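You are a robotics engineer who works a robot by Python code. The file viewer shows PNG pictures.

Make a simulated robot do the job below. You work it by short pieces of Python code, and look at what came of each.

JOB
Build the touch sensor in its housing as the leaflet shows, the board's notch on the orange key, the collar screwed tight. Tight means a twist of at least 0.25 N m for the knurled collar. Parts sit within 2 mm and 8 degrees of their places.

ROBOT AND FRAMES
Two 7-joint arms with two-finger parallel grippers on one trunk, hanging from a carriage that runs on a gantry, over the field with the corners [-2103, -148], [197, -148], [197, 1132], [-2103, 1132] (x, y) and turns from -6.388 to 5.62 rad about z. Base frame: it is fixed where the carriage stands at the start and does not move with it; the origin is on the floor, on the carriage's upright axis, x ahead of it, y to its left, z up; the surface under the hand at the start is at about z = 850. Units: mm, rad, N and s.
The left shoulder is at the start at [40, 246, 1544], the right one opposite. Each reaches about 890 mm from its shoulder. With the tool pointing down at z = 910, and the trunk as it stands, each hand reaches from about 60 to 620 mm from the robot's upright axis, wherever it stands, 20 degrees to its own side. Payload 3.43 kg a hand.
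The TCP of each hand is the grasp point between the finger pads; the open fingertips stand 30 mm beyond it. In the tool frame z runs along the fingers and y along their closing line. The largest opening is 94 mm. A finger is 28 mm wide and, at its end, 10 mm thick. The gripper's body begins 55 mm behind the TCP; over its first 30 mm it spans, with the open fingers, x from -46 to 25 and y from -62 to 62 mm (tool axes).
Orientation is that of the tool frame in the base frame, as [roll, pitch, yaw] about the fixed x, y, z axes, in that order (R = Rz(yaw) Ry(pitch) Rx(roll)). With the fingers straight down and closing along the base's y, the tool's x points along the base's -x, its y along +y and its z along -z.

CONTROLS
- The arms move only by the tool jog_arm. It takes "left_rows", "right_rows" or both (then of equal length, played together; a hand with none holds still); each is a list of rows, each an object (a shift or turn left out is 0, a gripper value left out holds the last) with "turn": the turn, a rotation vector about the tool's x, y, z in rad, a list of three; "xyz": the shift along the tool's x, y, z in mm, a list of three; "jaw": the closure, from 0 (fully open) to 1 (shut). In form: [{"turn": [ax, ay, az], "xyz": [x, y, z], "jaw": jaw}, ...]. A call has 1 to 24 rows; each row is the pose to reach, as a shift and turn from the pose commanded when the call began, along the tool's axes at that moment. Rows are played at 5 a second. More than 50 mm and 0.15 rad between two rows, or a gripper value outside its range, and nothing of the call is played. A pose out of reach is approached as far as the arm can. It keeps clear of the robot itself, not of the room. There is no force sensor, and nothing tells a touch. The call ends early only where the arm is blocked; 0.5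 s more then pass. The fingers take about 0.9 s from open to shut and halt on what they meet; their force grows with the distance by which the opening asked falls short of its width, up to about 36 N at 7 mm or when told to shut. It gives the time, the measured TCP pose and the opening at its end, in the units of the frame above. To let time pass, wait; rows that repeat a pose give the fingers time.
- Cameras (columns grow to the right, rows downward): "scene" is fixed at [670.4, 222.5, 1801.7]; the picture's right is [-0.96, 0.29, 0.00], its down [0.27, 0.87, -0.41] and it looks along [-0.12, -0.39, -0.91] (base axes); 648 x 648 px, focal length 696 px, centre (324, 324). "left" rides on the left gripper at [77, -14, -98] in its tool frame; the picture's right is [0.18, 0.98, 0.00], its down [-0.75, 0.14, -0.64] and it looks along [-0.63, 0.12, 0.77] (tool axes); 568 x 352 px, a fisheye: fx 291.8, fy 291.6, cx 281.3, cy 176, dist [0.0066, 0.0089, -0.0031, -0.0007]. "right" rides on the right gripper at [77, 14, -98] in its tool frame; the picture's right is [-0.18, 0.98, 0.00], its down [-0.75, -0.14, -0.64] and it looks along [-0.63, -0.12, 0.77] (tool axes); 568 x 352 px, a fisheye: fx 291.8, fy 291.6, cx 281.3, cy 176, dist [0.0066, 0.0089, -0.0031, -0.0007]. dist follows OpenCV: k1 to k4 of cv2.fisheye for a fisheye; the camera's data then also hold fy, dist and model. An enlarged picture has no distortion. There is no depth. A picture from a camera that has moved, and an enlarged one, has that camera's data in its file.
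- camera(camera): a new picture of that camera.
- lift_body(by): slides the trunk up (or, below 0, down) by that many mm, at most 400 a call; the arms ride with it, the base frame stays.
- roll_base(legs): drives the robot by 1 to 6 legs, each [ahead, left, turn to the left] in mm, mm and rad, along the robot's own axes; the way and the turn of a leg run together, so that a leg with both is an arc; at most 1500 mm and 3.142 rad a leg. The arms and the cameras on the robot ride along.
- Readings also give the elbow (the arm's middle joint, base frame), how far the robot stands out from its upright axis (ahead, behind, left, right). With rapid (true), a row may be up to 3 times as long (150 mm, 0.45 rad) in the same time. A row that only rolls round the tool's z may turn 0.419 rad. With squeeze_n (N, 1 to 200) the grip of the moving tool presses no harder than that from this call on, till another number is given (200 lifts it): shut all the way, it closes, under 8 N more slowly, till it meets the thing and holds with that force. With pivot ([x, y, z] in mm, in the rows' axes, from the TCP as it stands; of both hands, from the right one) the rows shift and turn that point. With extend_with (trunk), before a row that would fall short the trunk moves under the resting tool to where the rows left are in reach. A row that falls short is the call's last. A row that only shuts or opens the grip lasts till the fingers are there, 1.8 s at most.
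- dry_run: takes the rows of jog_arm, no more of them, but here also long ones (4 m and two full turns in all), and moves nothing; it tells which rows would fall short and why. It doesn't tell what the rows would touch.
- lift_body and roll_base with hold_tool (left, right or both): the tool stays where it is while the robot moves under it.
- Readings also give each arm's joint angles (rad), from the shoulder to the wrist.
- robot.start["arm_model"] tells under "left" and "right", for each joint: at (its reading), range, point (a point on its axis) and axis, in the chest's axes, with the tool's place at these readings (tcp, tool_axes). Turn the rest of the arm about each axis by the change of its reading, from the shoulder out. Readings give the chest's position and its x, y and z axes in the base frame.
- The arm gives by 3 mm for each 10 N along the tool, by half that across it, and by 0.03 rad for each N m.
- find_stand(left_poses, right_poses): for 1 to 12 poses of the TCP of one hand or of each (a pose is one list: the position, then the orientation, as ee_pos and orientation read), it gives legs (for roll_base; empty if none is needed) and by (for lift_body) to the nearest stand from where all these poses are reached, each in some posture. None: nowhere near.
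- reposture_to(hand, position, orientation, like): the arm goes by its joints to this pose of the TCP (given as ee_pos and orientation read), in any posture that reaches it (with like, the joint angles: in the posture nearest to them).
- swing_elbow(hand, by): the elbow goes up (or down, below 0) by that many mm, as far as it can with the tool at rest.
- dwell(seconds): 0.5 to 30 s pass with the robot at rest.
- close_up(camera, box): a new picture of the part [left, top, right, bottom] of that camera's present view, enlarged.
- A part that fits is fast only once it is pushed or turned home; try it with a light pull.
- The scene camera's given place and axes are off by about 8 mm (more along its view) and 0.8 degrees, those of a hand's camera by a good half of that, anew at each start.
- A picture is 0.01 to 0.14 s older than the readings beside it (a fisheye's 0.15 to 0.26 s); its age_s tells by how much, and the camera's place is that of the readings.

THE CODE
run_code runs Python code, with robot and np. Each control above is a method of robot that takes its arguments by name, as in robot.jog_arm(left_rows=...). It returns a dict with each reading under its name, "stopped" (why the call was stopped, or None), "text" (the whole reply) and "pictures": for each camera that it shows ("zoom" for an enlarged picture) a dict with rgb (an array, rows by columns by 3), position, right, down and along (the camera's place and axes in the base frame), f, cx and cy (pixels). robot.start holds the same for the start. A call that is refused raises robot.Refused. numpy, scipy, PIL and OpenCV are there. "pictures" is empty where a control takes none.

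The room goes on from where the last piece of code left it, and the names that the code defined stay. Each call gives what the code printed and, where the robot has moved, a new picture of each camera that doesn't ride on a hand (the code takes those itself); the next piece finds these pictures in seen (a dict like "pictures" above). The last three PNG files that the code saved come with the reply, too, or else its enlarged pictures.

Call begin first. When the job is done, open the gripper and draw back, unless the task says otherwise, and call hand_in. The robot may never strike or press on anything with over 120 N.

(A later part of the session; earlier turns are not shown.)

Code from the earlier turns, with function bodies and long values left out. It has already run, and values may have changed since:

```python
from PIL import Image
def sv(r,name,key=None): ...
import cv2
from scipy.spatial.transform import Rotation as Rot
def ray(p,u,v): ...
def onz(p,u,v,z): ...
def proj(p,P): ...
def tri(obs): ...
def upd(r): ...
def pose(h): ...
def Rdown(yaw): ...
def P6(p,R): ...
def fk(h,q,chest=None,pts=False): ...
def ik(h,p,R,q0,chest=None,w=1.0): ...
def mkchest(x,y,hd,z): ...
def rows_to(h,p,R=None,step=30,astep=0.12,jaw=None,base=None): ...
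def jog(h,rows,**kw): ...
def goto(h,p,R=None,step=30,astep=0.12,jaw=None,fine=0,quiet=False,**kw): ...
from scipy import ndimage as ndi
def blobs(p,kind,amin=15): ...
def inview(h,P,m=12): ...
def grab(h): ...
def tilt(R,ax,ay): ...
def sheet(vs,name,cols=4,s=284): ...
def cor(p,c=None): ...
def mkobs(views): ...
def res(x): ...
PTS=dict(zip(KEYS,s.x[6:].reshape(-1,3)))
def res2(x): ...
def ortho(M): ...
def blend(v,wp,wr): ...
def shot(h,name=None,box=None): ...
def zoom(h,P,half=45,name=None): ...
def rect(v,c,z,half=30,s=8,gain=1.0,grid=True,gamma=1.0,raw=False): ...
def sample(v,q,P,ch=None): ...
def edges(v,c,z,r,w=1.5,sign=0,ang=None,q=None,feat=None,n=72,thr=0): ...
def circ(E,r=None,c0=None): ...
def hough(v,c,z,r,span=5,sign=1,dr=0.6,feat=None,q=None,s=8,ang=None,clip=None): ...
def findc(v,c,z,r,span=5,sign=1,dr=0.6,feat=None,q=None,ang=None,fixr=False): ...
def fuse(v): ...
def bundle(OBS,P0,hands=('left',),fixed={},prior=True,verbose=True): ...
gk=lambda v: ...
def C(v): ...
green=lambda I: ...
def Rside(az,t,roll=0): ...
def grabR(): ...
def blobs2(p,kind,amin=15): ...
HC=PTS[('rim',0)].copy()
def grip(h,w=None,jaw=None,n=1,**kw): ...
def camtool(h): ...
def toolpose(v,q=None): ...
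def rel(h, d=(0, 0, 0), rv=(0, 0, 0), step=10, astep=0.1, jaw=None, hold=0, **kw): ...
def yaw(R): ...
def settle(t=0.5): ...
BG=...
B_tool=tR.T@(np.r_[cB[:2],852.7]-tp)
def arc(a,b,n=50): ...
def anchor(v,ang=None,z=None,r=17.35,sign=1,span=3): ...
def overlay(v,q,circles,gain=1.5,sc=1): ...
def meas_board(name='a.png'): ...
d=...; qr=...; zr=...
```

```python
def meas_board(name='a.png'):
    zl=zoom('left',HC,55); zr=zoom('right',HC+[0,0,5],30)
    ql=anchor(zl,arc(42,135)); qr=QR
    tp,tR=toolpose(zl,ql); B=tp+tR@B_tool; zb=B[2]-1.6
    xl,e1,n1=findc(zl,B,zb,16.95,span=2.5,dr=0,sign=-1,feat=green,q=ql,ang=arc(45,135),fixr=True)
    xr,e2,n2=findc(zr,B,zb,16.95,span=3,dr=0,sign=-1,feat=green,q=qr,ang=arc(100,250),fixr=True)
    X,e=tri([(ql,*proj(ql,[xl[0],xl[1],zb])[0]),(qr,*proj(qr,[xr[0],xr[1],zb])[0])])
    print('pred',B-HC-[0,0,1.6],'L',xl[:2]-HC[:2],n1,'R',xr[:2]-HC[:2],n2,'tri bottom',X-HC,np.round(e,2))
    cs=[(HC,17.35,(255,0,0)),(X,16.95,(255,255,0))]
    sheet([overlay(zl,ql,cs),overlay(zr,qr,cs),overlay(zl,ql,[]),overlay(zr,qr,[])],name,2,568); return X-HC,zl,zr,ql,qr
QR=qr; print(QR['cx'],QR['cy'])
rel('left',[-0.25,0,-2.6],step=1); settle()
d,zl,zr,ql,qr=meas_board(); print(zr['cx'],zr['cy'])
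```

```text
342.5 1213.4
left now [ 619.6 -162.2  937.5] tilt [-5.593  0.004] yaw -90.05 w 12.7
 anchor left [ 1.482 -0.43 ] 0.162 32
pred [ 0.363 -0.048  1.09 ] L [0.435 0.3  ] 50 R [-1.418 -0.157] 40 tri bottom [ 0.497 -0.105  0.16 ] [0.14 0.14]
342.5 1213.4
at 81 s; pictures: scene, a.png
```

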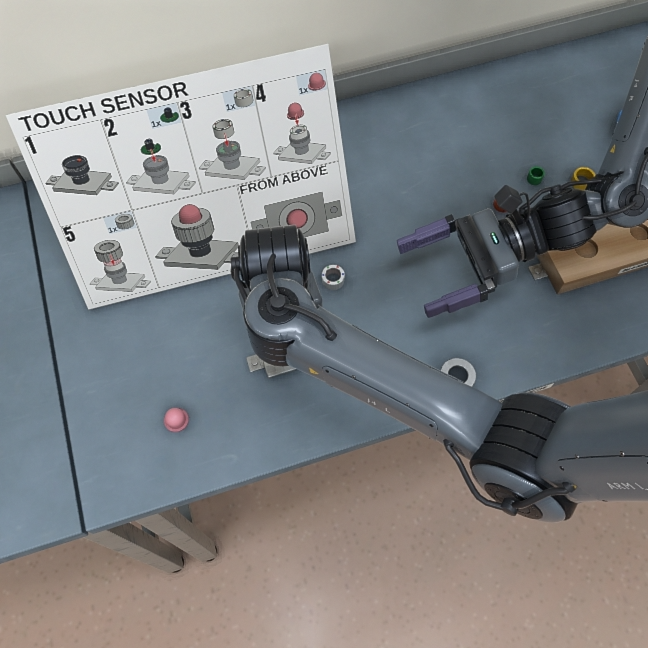

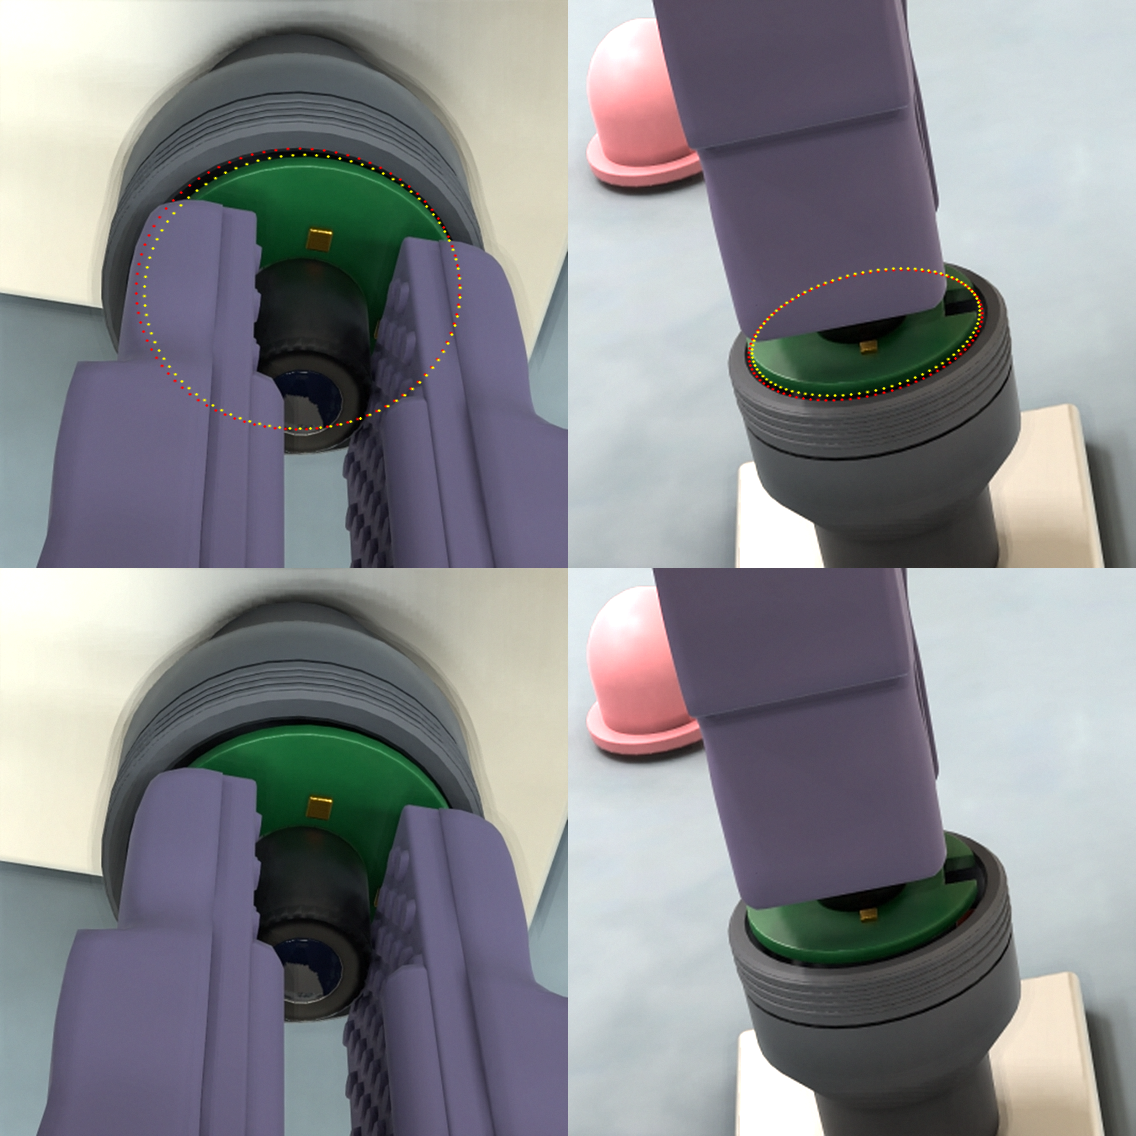

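```python
rel('left',[-0.8,0,0.5],step=0.5); settle()
d,zl,zr,ql,qr=meas_board()
```

```text
left now [ 619.4 -162.2  937.4] tilt [-0.591 -1.001] yaw -89.93 w 12.7
 anchor left [ 1.74  -0.552] 0.095 36
pred [-0.11   0.138  1.093] L [-0.011  0.5  ] 50 R [-1.979 -0.064] 41 tri bottom [0.071 0.018 0.074] [0.11 0.11]
at 82 s; pictures: scene, a.png
```

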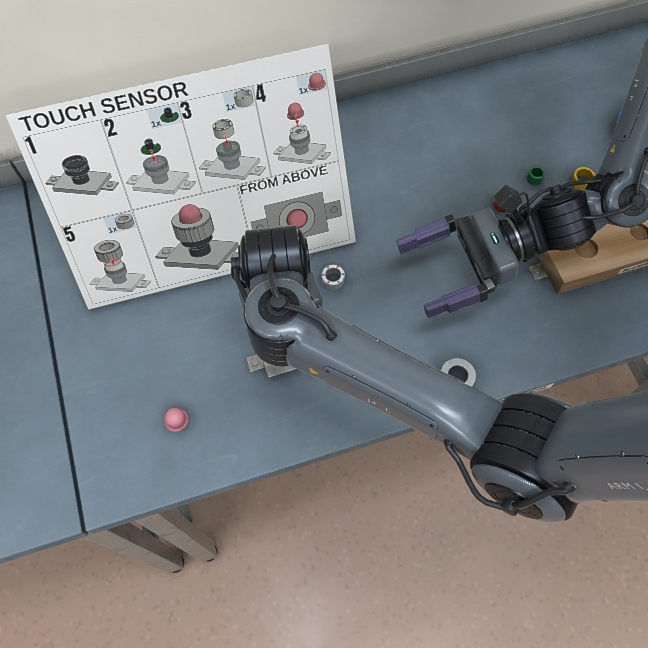

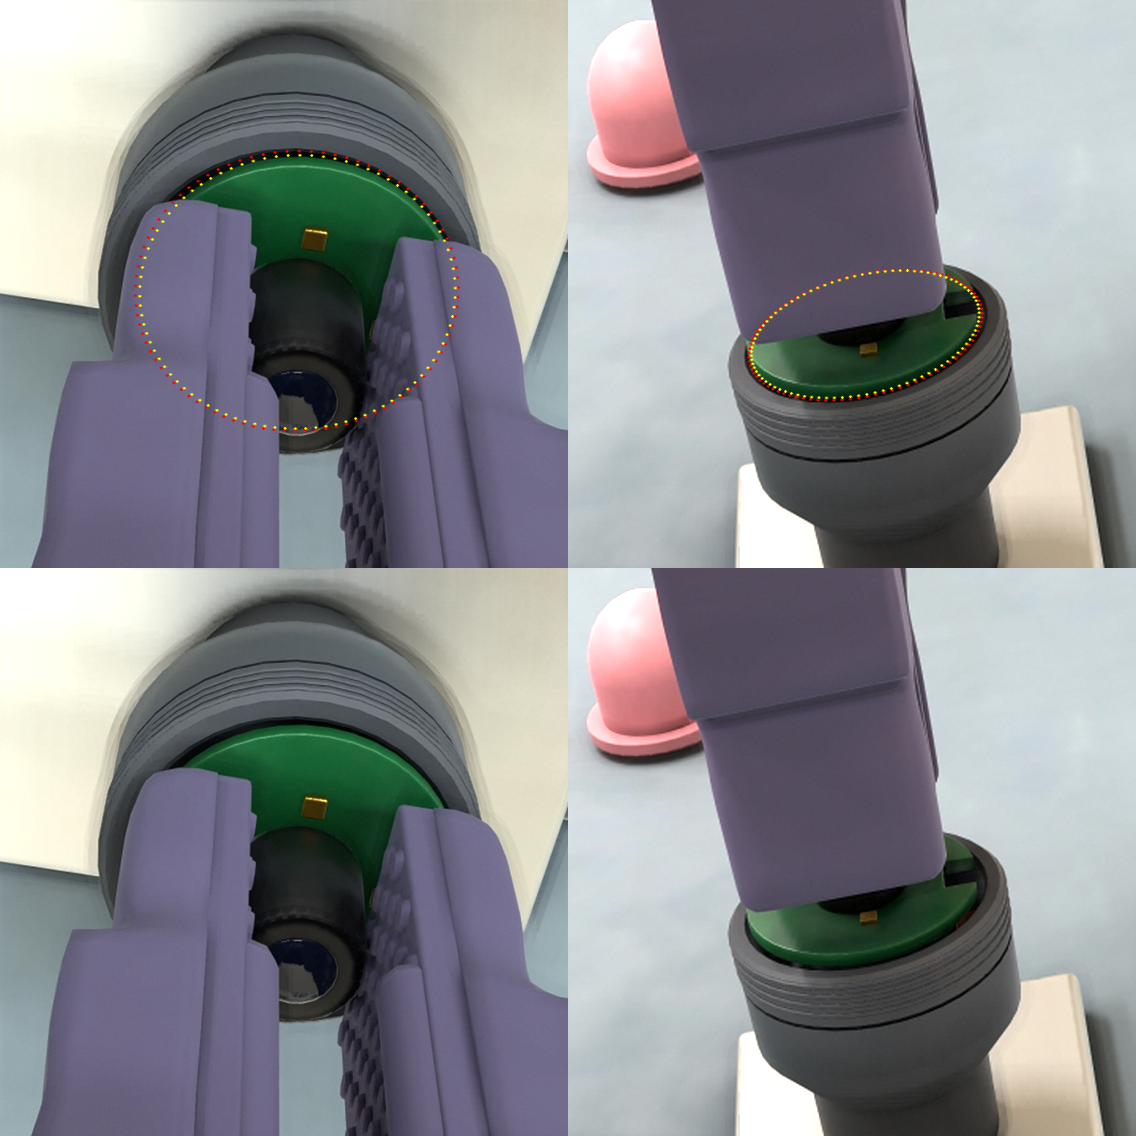

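```python
rel('left',[0,0,-2],step=0.7); settle()
d,zl,zr,ql,qr=meas_board()
```

```text
left now [ 618.2 -161.6  936.6] tilt [ 0.594 -0.999] yaw -89.93 w 12.8
 anchor left [0.882 0.32 ] 0.115 44
pred [-0.252 -0.702 -0.157] L [ 0.    -0.085] 50 R [-0.321  0.224] 42 tri bottom [-0.07   0.101 -0.168] [0.18 0.18]
at 83 s; pictures: scene, a.png
```

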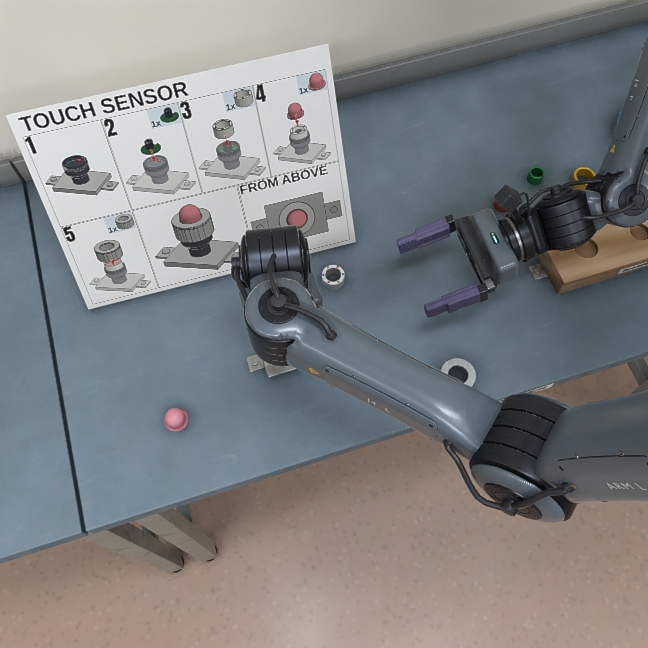

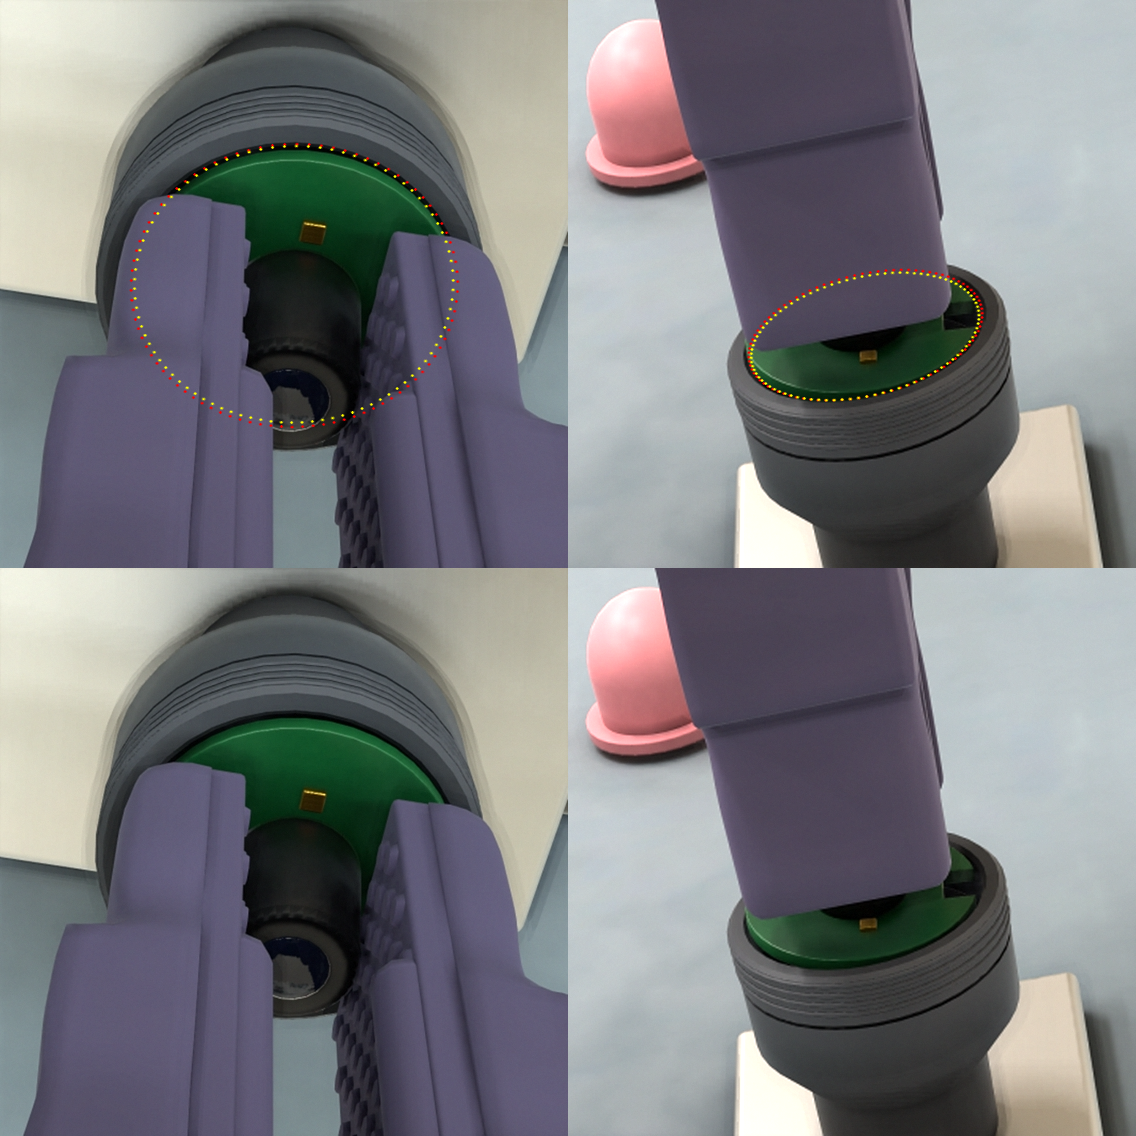

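```python
def warp(v,ref):
    n=ref['rgb'].shape[0]; u,w=np.meshgrid(np.arange(n),np.arange(n))
    mu=((u-ref['cx'])/ref['f']*v['f']+v['cx']).astype(np.float32); mw=((w-ref['cy'])/ref['f']*v['f']+v['cy']).astype(np.float32)
    return cv2.remap(v['rgb'],mu,mw,cv2.INTER_CUBIC)
ref=shot('left',None,[240,85,330,175])
a=warp(BG[0],ref); b=ref['rgb']
g=lambda x:np.clip(x.astype(float).mean(2)*2.2,0,255).astype(np.uint8)
br=lambda x,k=1.8:np.clip(x*float(k),0,255).astype(np.uint8)
zr2=zoom('right',HC+[0,0,2],18)
sheet([br(a),br(b),np.dstack([g(a),g(b),g(b)]),br(zr2['rgb'],2.2)],'a.png',2,568)
```

```text
at 83 s; pictures: a.png
```

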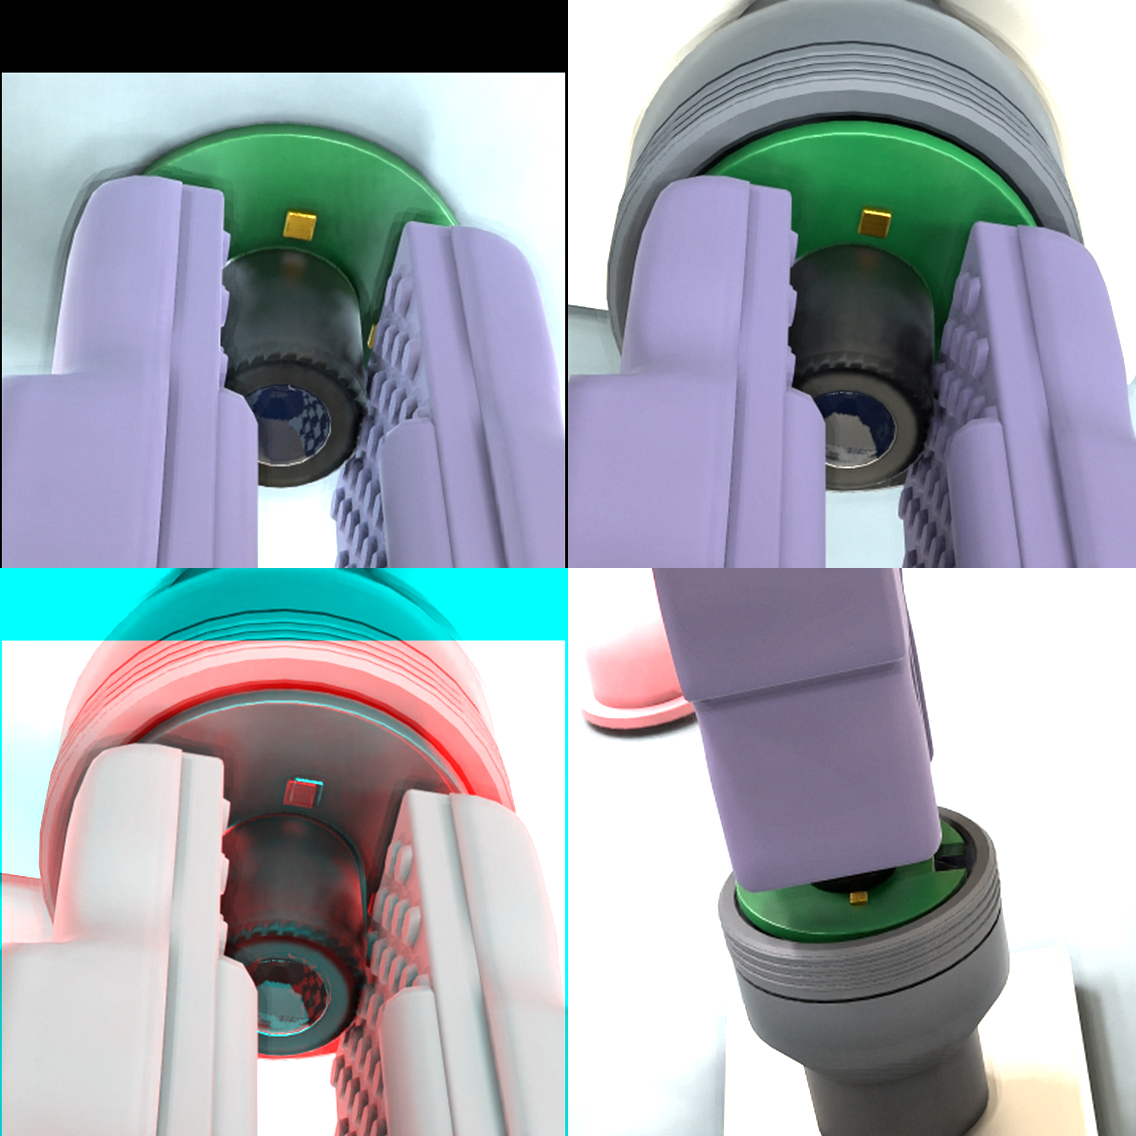

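```python
def padshift():
    ref=shot('left',None,[240,85,330,175]); 
    a=ref['rgb'].astype(float); m=(a[...,0]>1.8*a[...,2])&(a[...,0]>a[...,1])&(a[...,0]>35)
    l,n=ndi.label(m); i=1+np.argmax(ndi.sum(m,l,range(1,n+1))); ys,xs=np.nonzero(l==i); print('pad px',xs.mean().round(1),ys.mean().round(1),len(xs),'(free: 300,224.5)')
padshift()
rel('left',[-0.9,-0.5,0.6],step=0.4); settle()
d,zl,zr,ql,qr=meas_board(); padshift()
```

```text
pad px 306.1 221.4 588 (free: 300,224.5)
left now [ 615.3 -162.6  934.5] tilt [-2.589 -3.003] yaw -89.93 w 12.8
 anchor left [-1.343 -0.051] 0.052 50
pred [-0.763 -1.153 -1.839] L [ 0.047 -0.844] 37 R [1.81  0.636] 38 tri bottom [-0.237  0.233 -0.543] [0.28 0.28]
pad px 306.6 221.1 567 (free: 300,224.5)
at 85 s; pictures: scene, a.png
```

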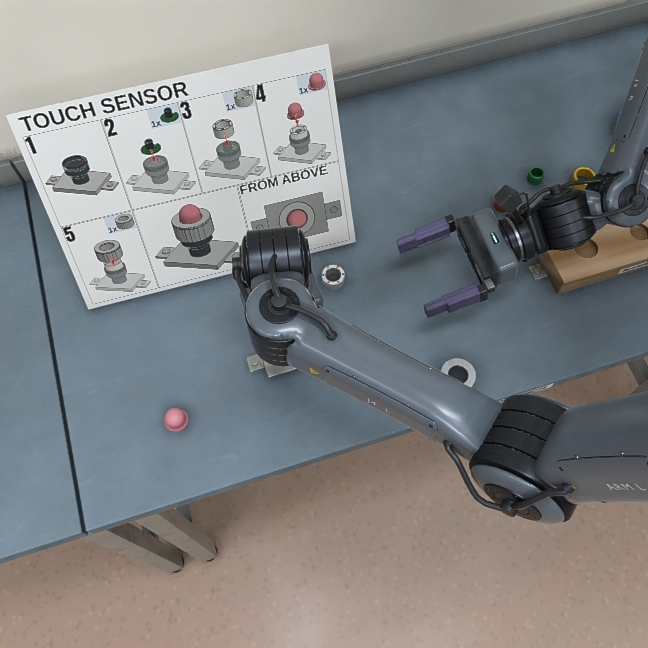

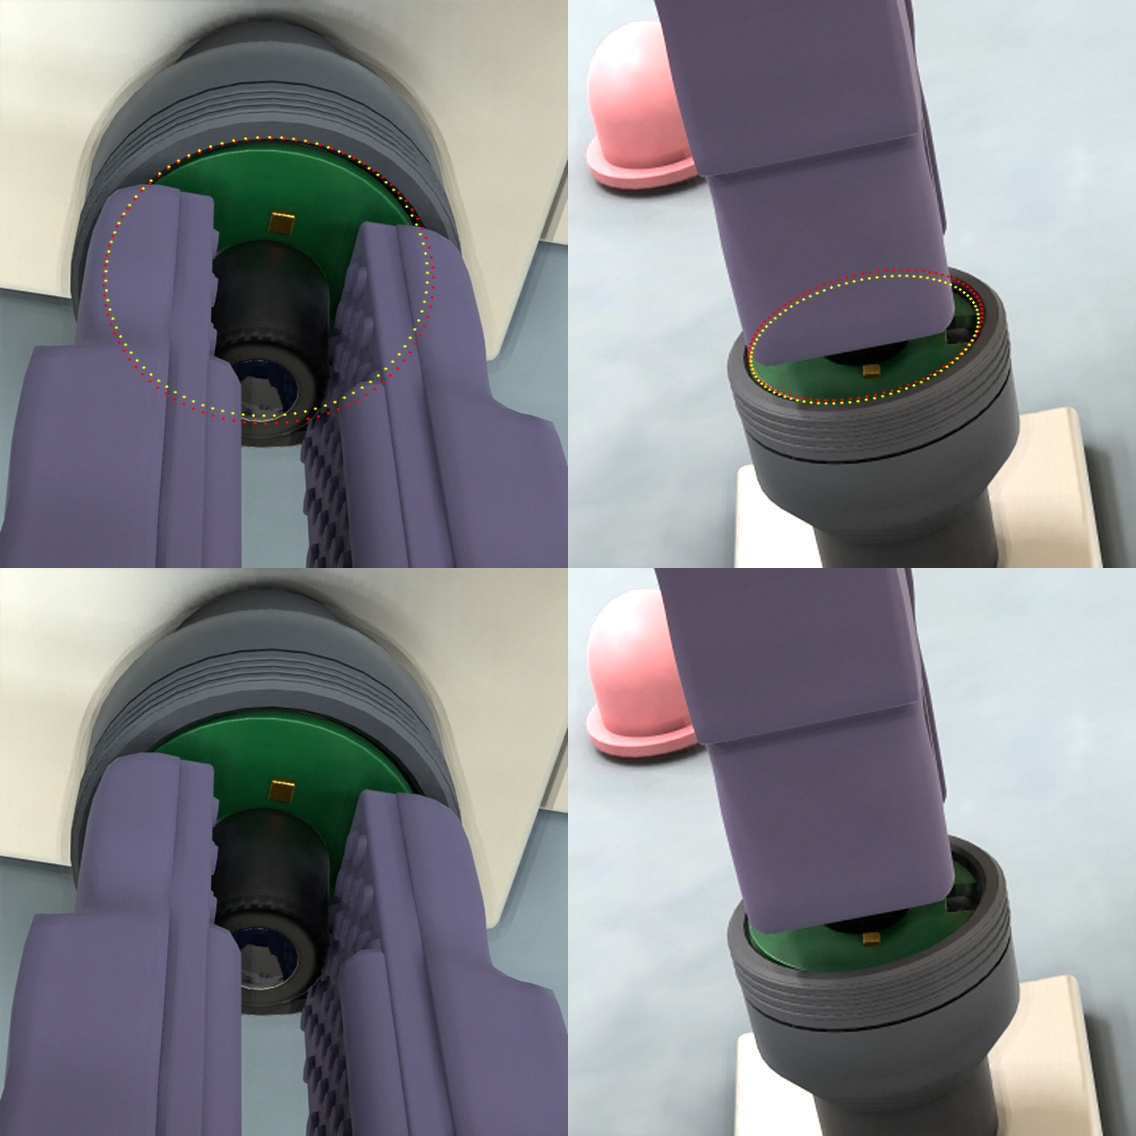

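```python
zr=zoom('right',HC+[0,0,5],30); qr=anchor(zr,arc(100,270),span=1.5); 
ims=[rect({**qr,'rgb':zr['rgb']},HC,HC[2]+dz,25,11,2.2,raw=True) for dz in (-0.5,-1.2)]
ims+=[rect({**ql,'rgb':zl['rgb']},HC,HC[2]+dz,25,11,2.2,raw=True) for dz in (0.3,16.3)]
sheet(ims,'a.png',2,550)
```

```text
anchor right [-0.745 -0.377] 0.112 35
at 85 s; pictures: a.png
```

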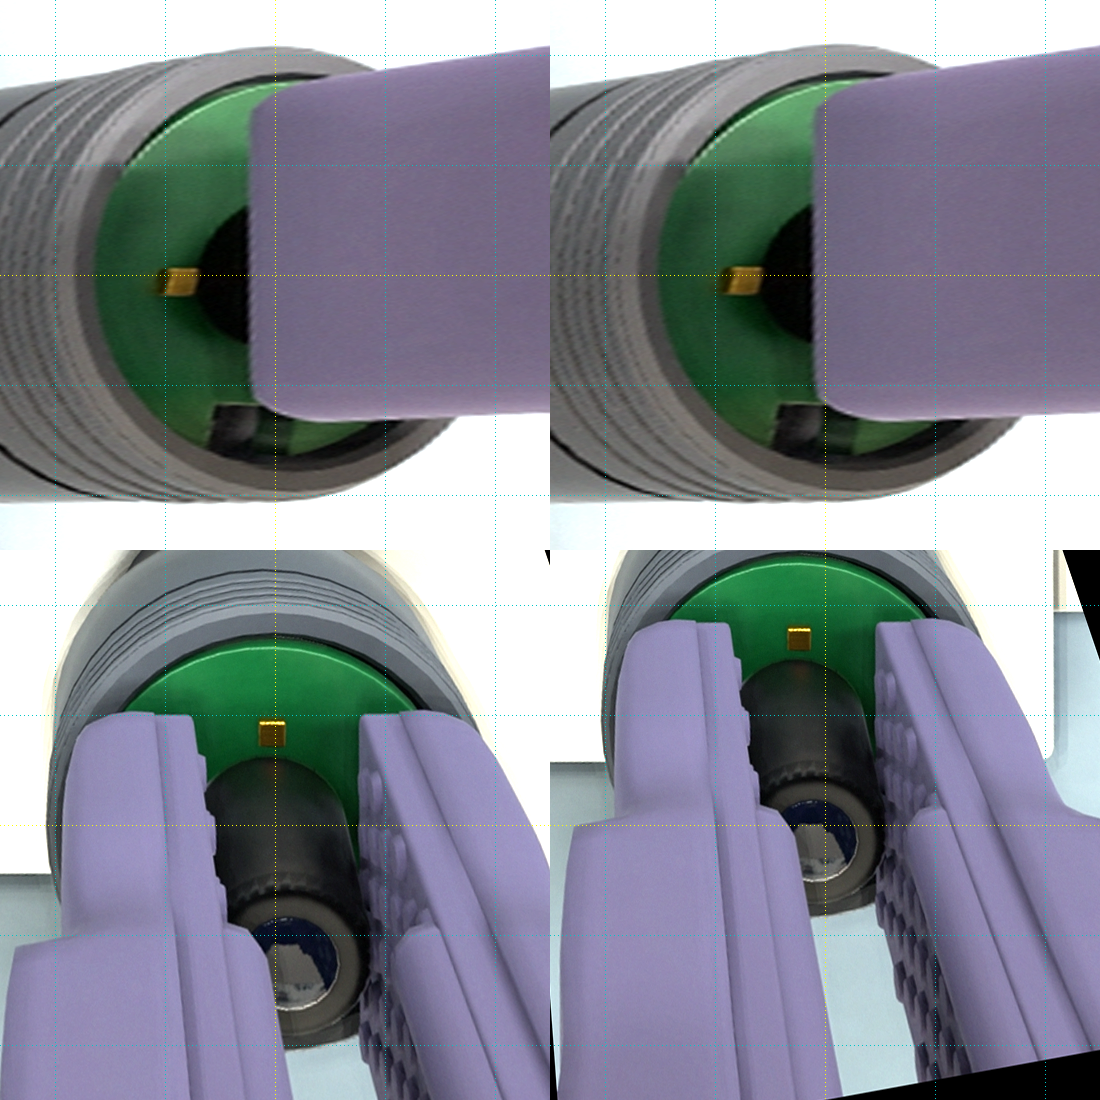

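```python
vs=[]
for dz,dx in ((-3.5,0.5),(-3.0,0)):
    rel('left',[dx,0,dz],step=1); settle(); padshift()
    vs+=[br(zoom('left',HC,55)['rgb'],1.5),br(zoom('right',HC+[0,0,5],30)['rgb'],1.6)]
sheet(vs,'a.png',2,568)
```

```text
left now [ 616.1 -162.8  932.6] tilt [-2.589 -3.003] yaw -89.93 w 12.7
pad px 306.5 217.9 300 (free: 300,224.5)
left now [ 618.  -162.   928.7] tilt [-2.593 -0.008] yaw -89.82 w 12.7
pad px 300.5 225.9 671 (free: 300,224.5)
at 87 s; pictures: scene, a.png
```

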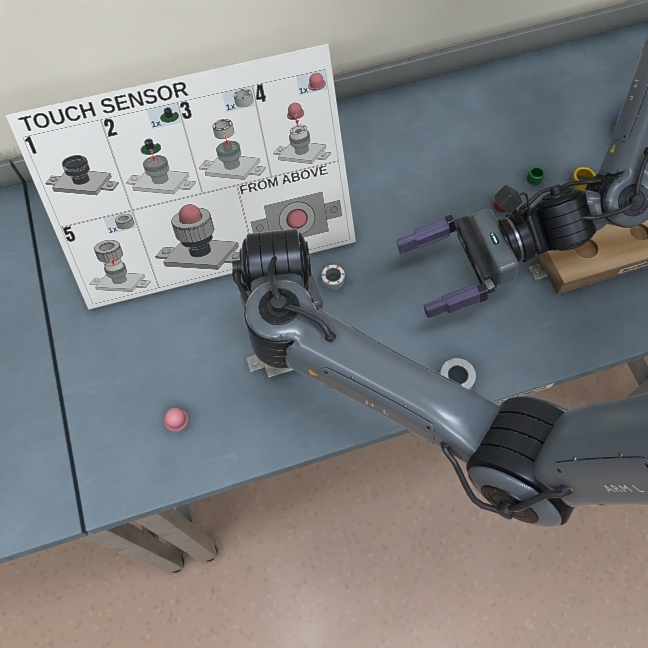

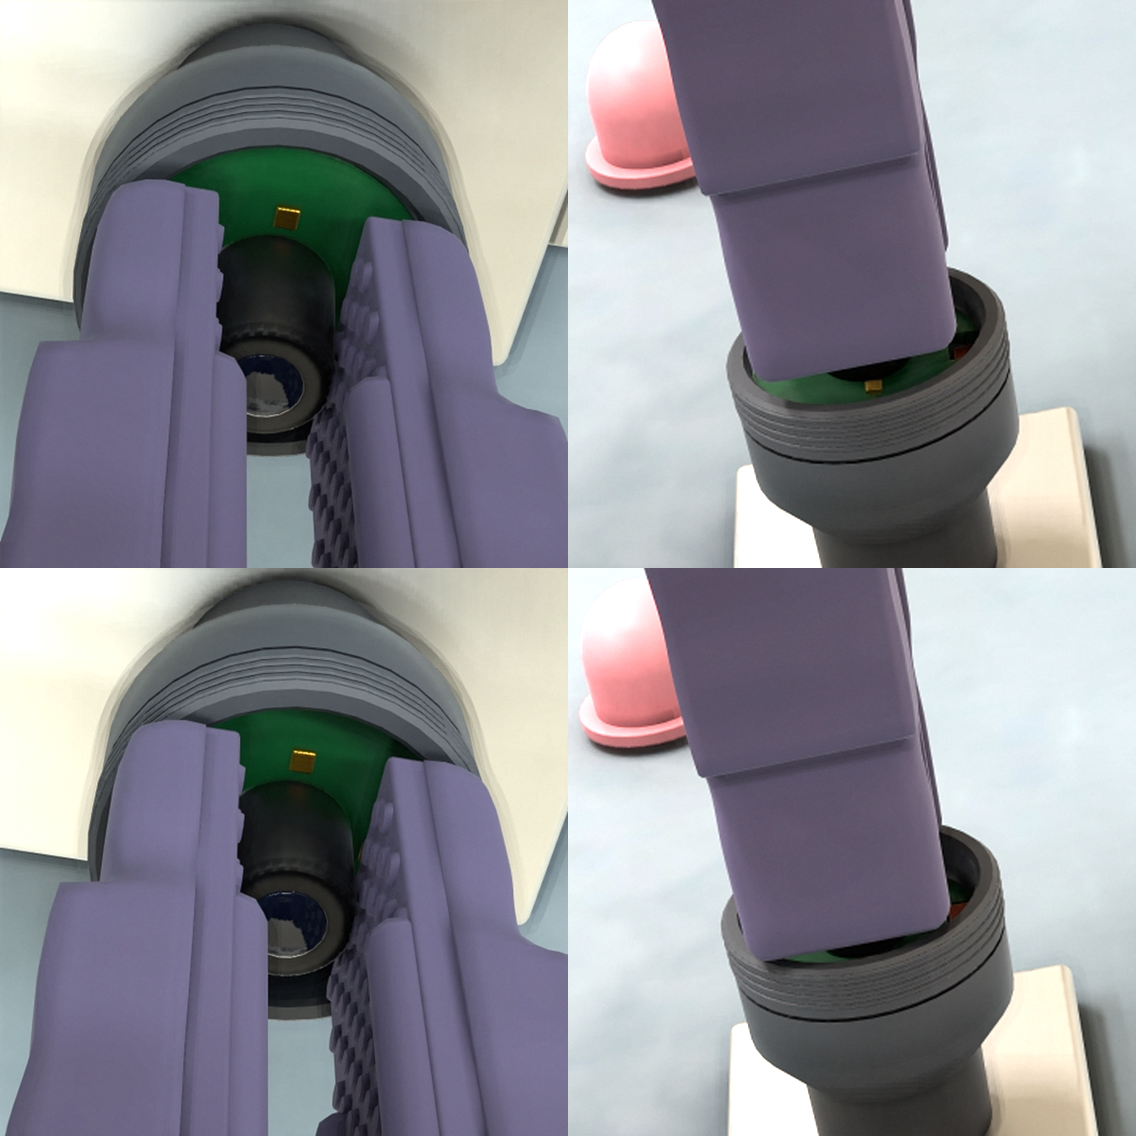

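```python
grip('left',26,n=2); settle()
rel('left',[0,0,15],step=5); rel('left',[0,-15,20],step=12,jaw=0.35); settle(1.0)
zl=zoom('left',HC,50); zr=zoom('right',HC+[0,0,5],30); ql=anchor(zl); qr=anchor(zr)
ps=[onz(ql,b[0],b[1],892.1) for b in blobs2(zl,'y',150)]; print([p-HC for p in ps])
sheet([br(zl['rgb'],1.5),br(zr['rgb'],1.5),rect({**ql,'rgb':zl['rgb']},HC,891.6,25,11,2,raw=True)],'a.png',3,520)
```

```text
width 25.7
left now [ 615.2 -162.4  942. ] tilt [-4.586 -2.015] yaw -89.82 w 25.7
left now [ 615.3 -175.3  962.3] tilt [-4.586 -2.015] yaw -89.82 w 60.9
 anchor left [-0.65   0.865] 0.028 51
 anchor right [ 1.119 -0.639] 0.098 49
[array([-0.48 ,  9.044, -5.726]), array([-9.705, -1.458, -5.726]), array([ 9.037, -0.316, -5.726])]
at 92 s; pictures: scene, a.png
```

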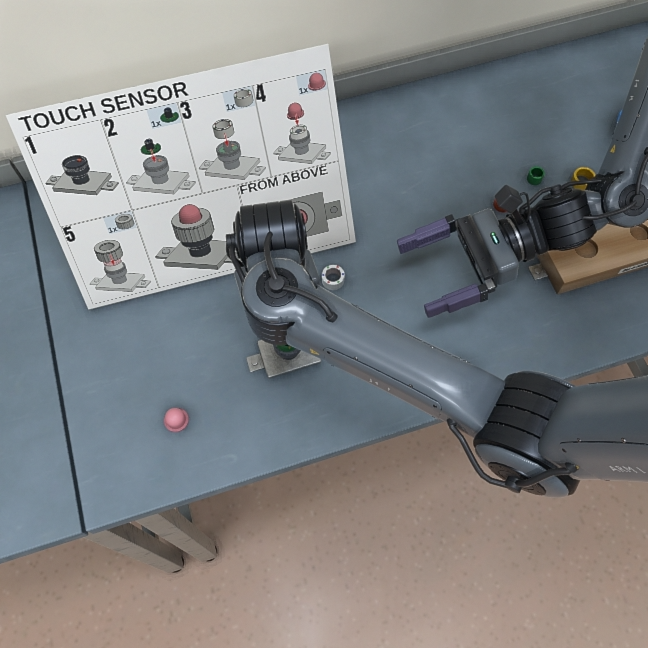

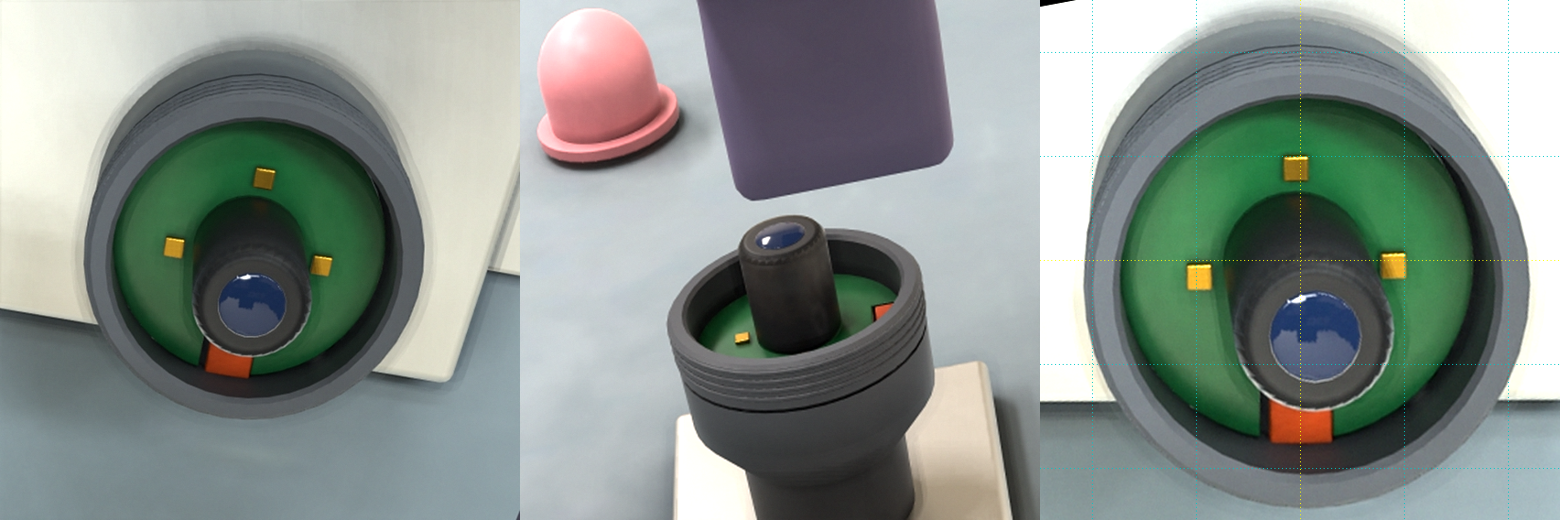

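```python
b=blobs2(zr,'y',60); print(b)
bl=[x for x in blobs2(zl,'y',150)]; j=np.argmin([onz(ql,x[0],x[1],892)[0] for x in bl])
if b: print('pad',tri([(ql,*bl[j][:2]),(qr,*b[0][:2])]))
RC=np.mean([PTS[('led',i)] for i in range(6)],0); print(RC)
goto('right',[350,-185,970],Rside(0,0.3))
goto('left',[RC[0],RC[1],955],Rdown(np.radians(-45.6)),step=20,jaw=1-52/94); settle()
zl=zoom('left',RC,45); zr=zoom('right',RC,30)
def leds(v,z,q=None):
    q=q or C(v); out=[]
    for k in 'rgb':
        for b in (blobs2 if v['hand']=='right' else blobs)(v,k,100): out.append((k,onz(q,b[0],b[1],z),b[2]))
    return out
L_=leds(zl,869.66); c=np.mean([x[1] for x in L_],0); print(c,[(k,round(np.degrees(np.arctan2(*(X-c)[1::-1])),1),n) for k,X,n in L_])
sheet([zl,zr],'a.png',2,568)
```

```text
[(np.float64(242.1818181818182), np.float64(368.2090909090909), 110)]
pad (array([ 606.23 , -157.614,  900.615]), [np.float64(3.155760378184687), np.float64(3.1557603781846995)])
[ 519.077 -257.217  869.66 ]
right at [ 349.9 -184.   971.5] err [-0.1  1.   1.5] rot err [-0.002  0.002 -0.001] w 93.7 q [0.365, 0.752, -1.95, 1.784, 0.988, -0.082, -2.564]
left at [ 520.9 -258.6  956.6] err [ 1.823 -1.383  1.6  ] rot err [ 0.003 -0.003  0.   ] w 52.1 q [0.269, -0.152, -0.492, 1.281, -0.37, -1.592, 0.801]
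[ 520.248 -257.794  869.66 ] [('r', np.float64(-135.5), 774), ('r', np.float64(44.5), 736), ('g', np.float64(104.4), 863), ('g', np.float64(-75.5), 683), ('b', np.float64(164.5), 882), ('b', np.float64(-15.6), 655)]
at 95 s; pictures: scene, a.png
```

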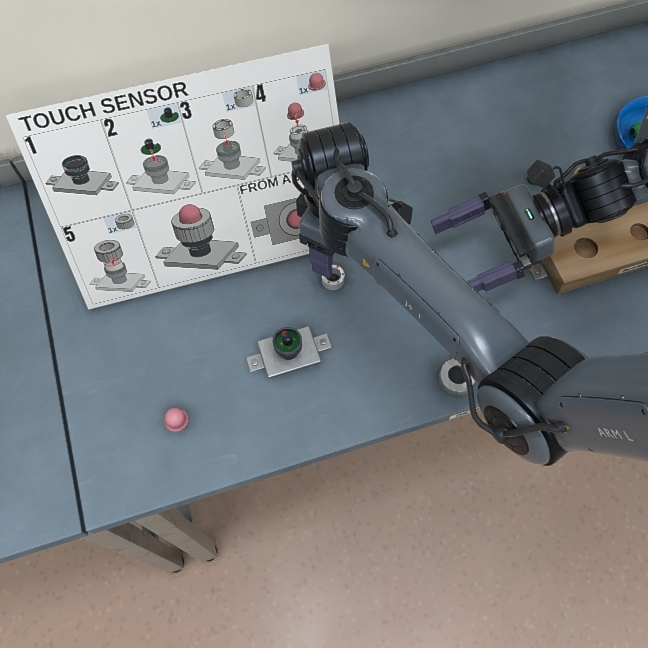

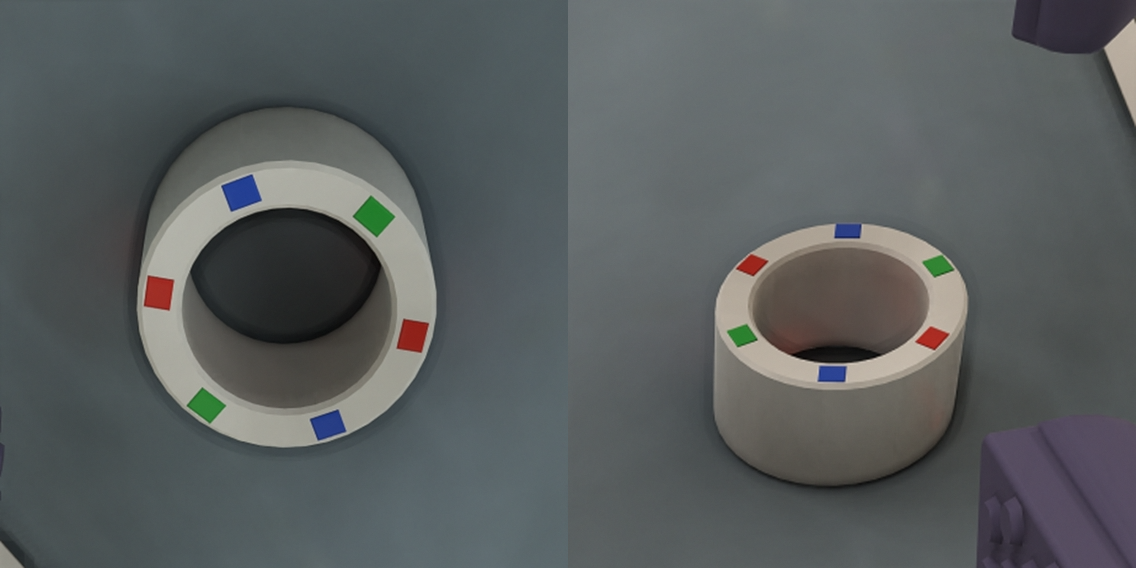

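```python
j=np.argmax([onz(ql,x[0],x[1],892)[1] for x in bl]); print('pad0',tri([(ql,*bl[j][:2]),(qr,*b[0][:2])]))
cL=np.mean([x[1] for x in leds(zl,869.66)],0); cR=np.mean([x[1] for x in leds(zr,869.66)],0); print(cL,cR)
for r_,sg in ((16.9,-1),(11.5,1)): print(findc(zl,cL,869.3,r_,span=1,sign=sg,dr=0.6,ang=arc(-130,40)))
for zb in (850.5,851.0,851.5,852): print(zb,findc(zr,cR,zb,16.9,span=3,sign=-1,dr=0,ang=arc(100,220),fixr=True)[0][:2]-cR[:2])
tp,tR=toolpose(zl); rv=Rot.from_matrix(Rdown(np.radians(-45.5))@tR.T).as_rotvec()
rel('left',np.r_[cL[:2],908]-tp,rv,step=10); settle()
zl=zoom('left',RC,55); zr=zoom('right',RC,30); L_=leds(zl,869.66); cL=np.mean([x[1] for x in L_],0); tp,tR=toolpose(zl); print(len(L_),cL,tp)
sheet([zl,zr],'a.png',2,568)
```

```text
pad0 (array([ 616.805, -153.486,  893.041]), [np.float64(0.019373181242123973), np.float64(0.01937318124211261)])
[ 520.248 -257.794  869.66 ] [ 519.613 -257.363  869.66 ]
(array([ 520.13 , -257.719,   17.109]), np.float64(0.017033370507789414), 50)
(array([ 520.133, -257.708,   11.971]), np.float64(0.009713581101057578), 50)
850.5 [ 0.337 -0.055]
851.0 [-0.151  0.067]
851.5 [-0.633  0.182]
852 [-1.111  0.301]
left now [ 520.2 -258.   907.4] tilt [1.855 1.811] yaw -45.7 w 52.1
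6 [ 518.983 -257.571  869.66 ] [ 519.599 -257.869  907.838]
at 97 s; pictures: scene, a.png
```

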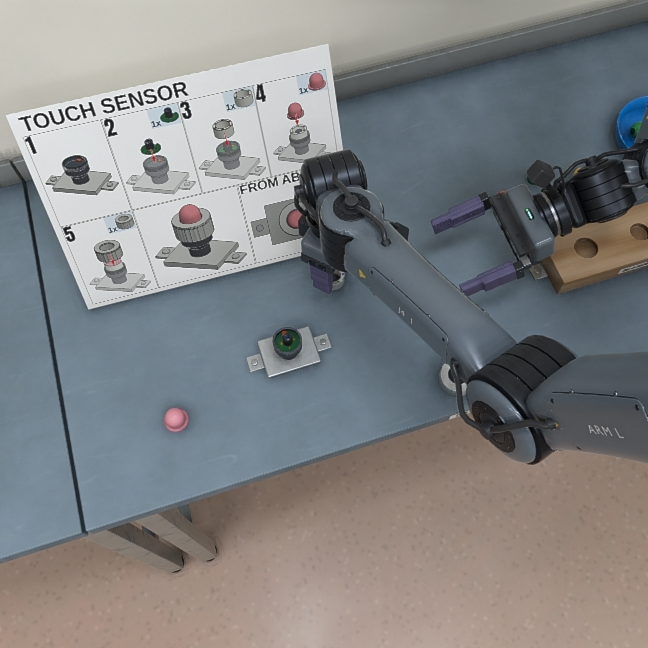

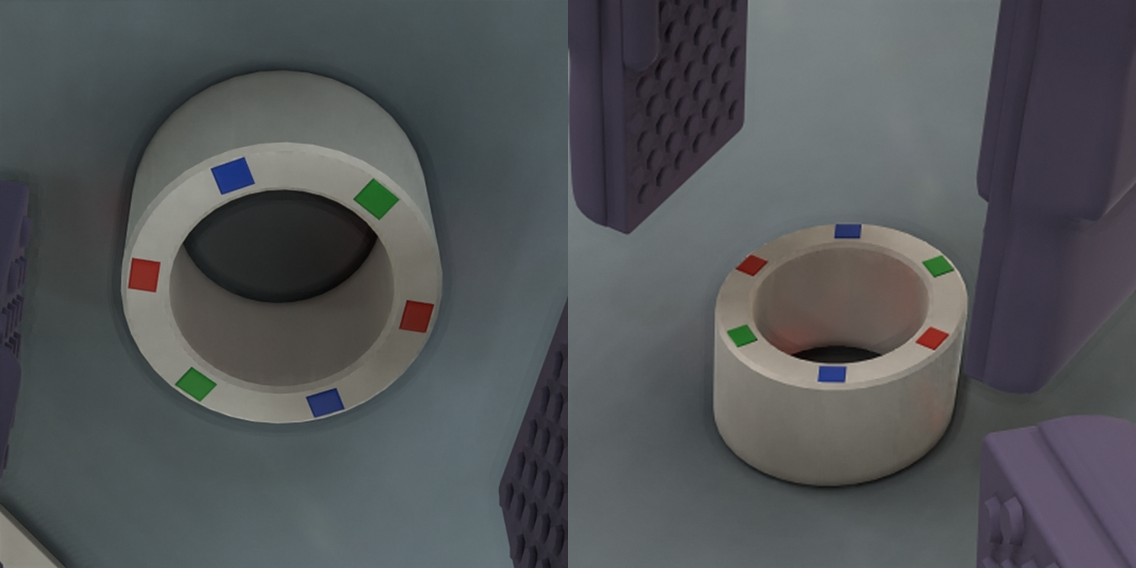

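```python
rel('left',np.r_[cL[:2],888.8]-tp,step=5); settle()
zl=zoom('left',RC,60); L_=leds(zl,869.66); cL=np.mean([x[1] for x in L_],0); tp,tR=toolpose(zl); print(len(L_),cL,tp)
vs=[zl,zoom('right',RC,30)]
if len(L_)==6 and np.linalg.norm(cL[:2]-tp[:2])<2:
    grip('left',jaw=1.0,n=3,squeeze_n=20); settle()
    zl=zoom('left',RC,60); L_=leds(zl,869.66); tp,tR=toolpose(zl); print(L_,tp); RG=zl
    vs+=[zl,zoom('right',RC,30)]
sheet(vs,'a.png',2,568)
```

```text
left now [ 517.9 -257.7  888.8] tilt [1.855 1.811] yaw -45.7 w 52.1
6 [ 518.355 -257.188  869.66 ] [ 517.784 -257.722  888.951]
width 33.2
[('r', array([ 500.245, -262.967,  869.66 ]), 577), ('r', array([ 507.853, -267.394,  869.66 ]), 401), ('r', array([ 528.547, -247.513,  869.66 ]), 776), ('g', array([ 514.417, -243.601,  869.66 ]), 937), ('g', array([ 521.769, -272.038,  869.66 ]), 667), ('b', array([ 503.972, -253.906,  869.66 ]), 986), ('b', array([ 532.274, -261.764,  869.66 ]), 596)] [ 518.468 -257.973  888.866]
at 101 s; pictures: scene, a.png
```

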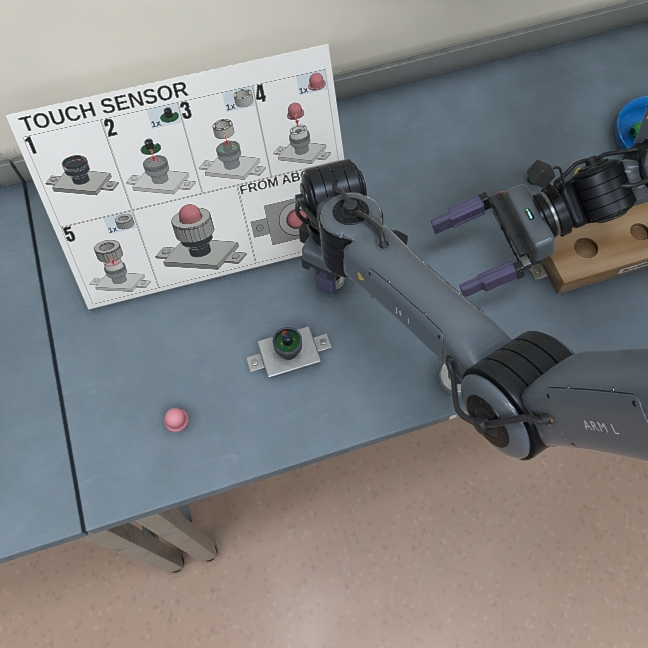

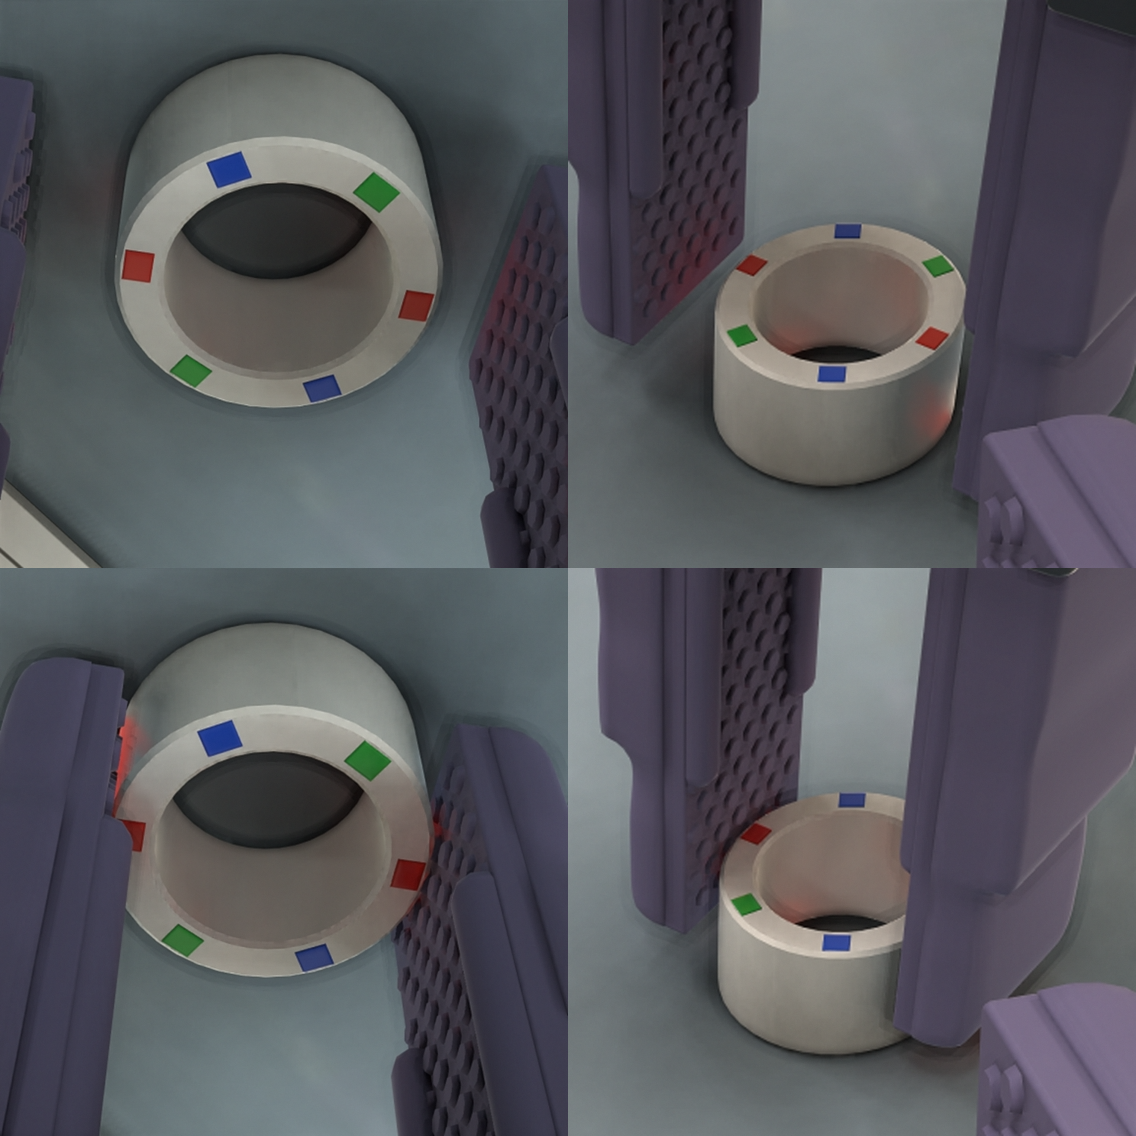

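```python
cG=np.mean([X for k,X,n in L_ if k in 'gb'],0); G_tool=tR.T@(cG-tp); print(G_tool)
rel('left',[0,0,10],step=4); rel('left',[0,0,64],step=15)
goto('left',[HC[0],HC[1],962],Rdown(np.radians(-90)),step=15,astep=0.1)
goto('right',[420,-172,952],Rside(0,0.2)); settle()
zl=zoom('left',HC+[0,0,14],65); zr=zoom('right',HC+[0,0,18],36)
sheet([br(zl['rgb'],1.3),br(zr['rgb'],1.3)],'a.png',2,568)
```

```text
[ 0.343 -0.224 19.205]
left now [ 518.1 -258.3  898.4] tilt [1.855 1.811] yaw -45.7 w 33.2
left now [ 516.3 -257.7  963.1] tilt [4.693 1.753] yaw -45.99 w 33.2
left at [ 619.7 -161.7  961.5] err [ 2.322  1.13  -0.5  ] rot err [-0.001  0.008  0.01 ] w 33.2 q [0.194, -0.091, -0.084, 1.428, -0.833, -1.665, 0.087]
right at [ 418.9 -169.6  947.8] err [-1.1  2.4 -4.2] rot err [ 0.005 -0.002  0.   ] w 93.7 q [0.37, 0.546, -1.892, 1.529, 0.988, -0.026, -2.464]
at 108 s; pictures: scene, a.png
```

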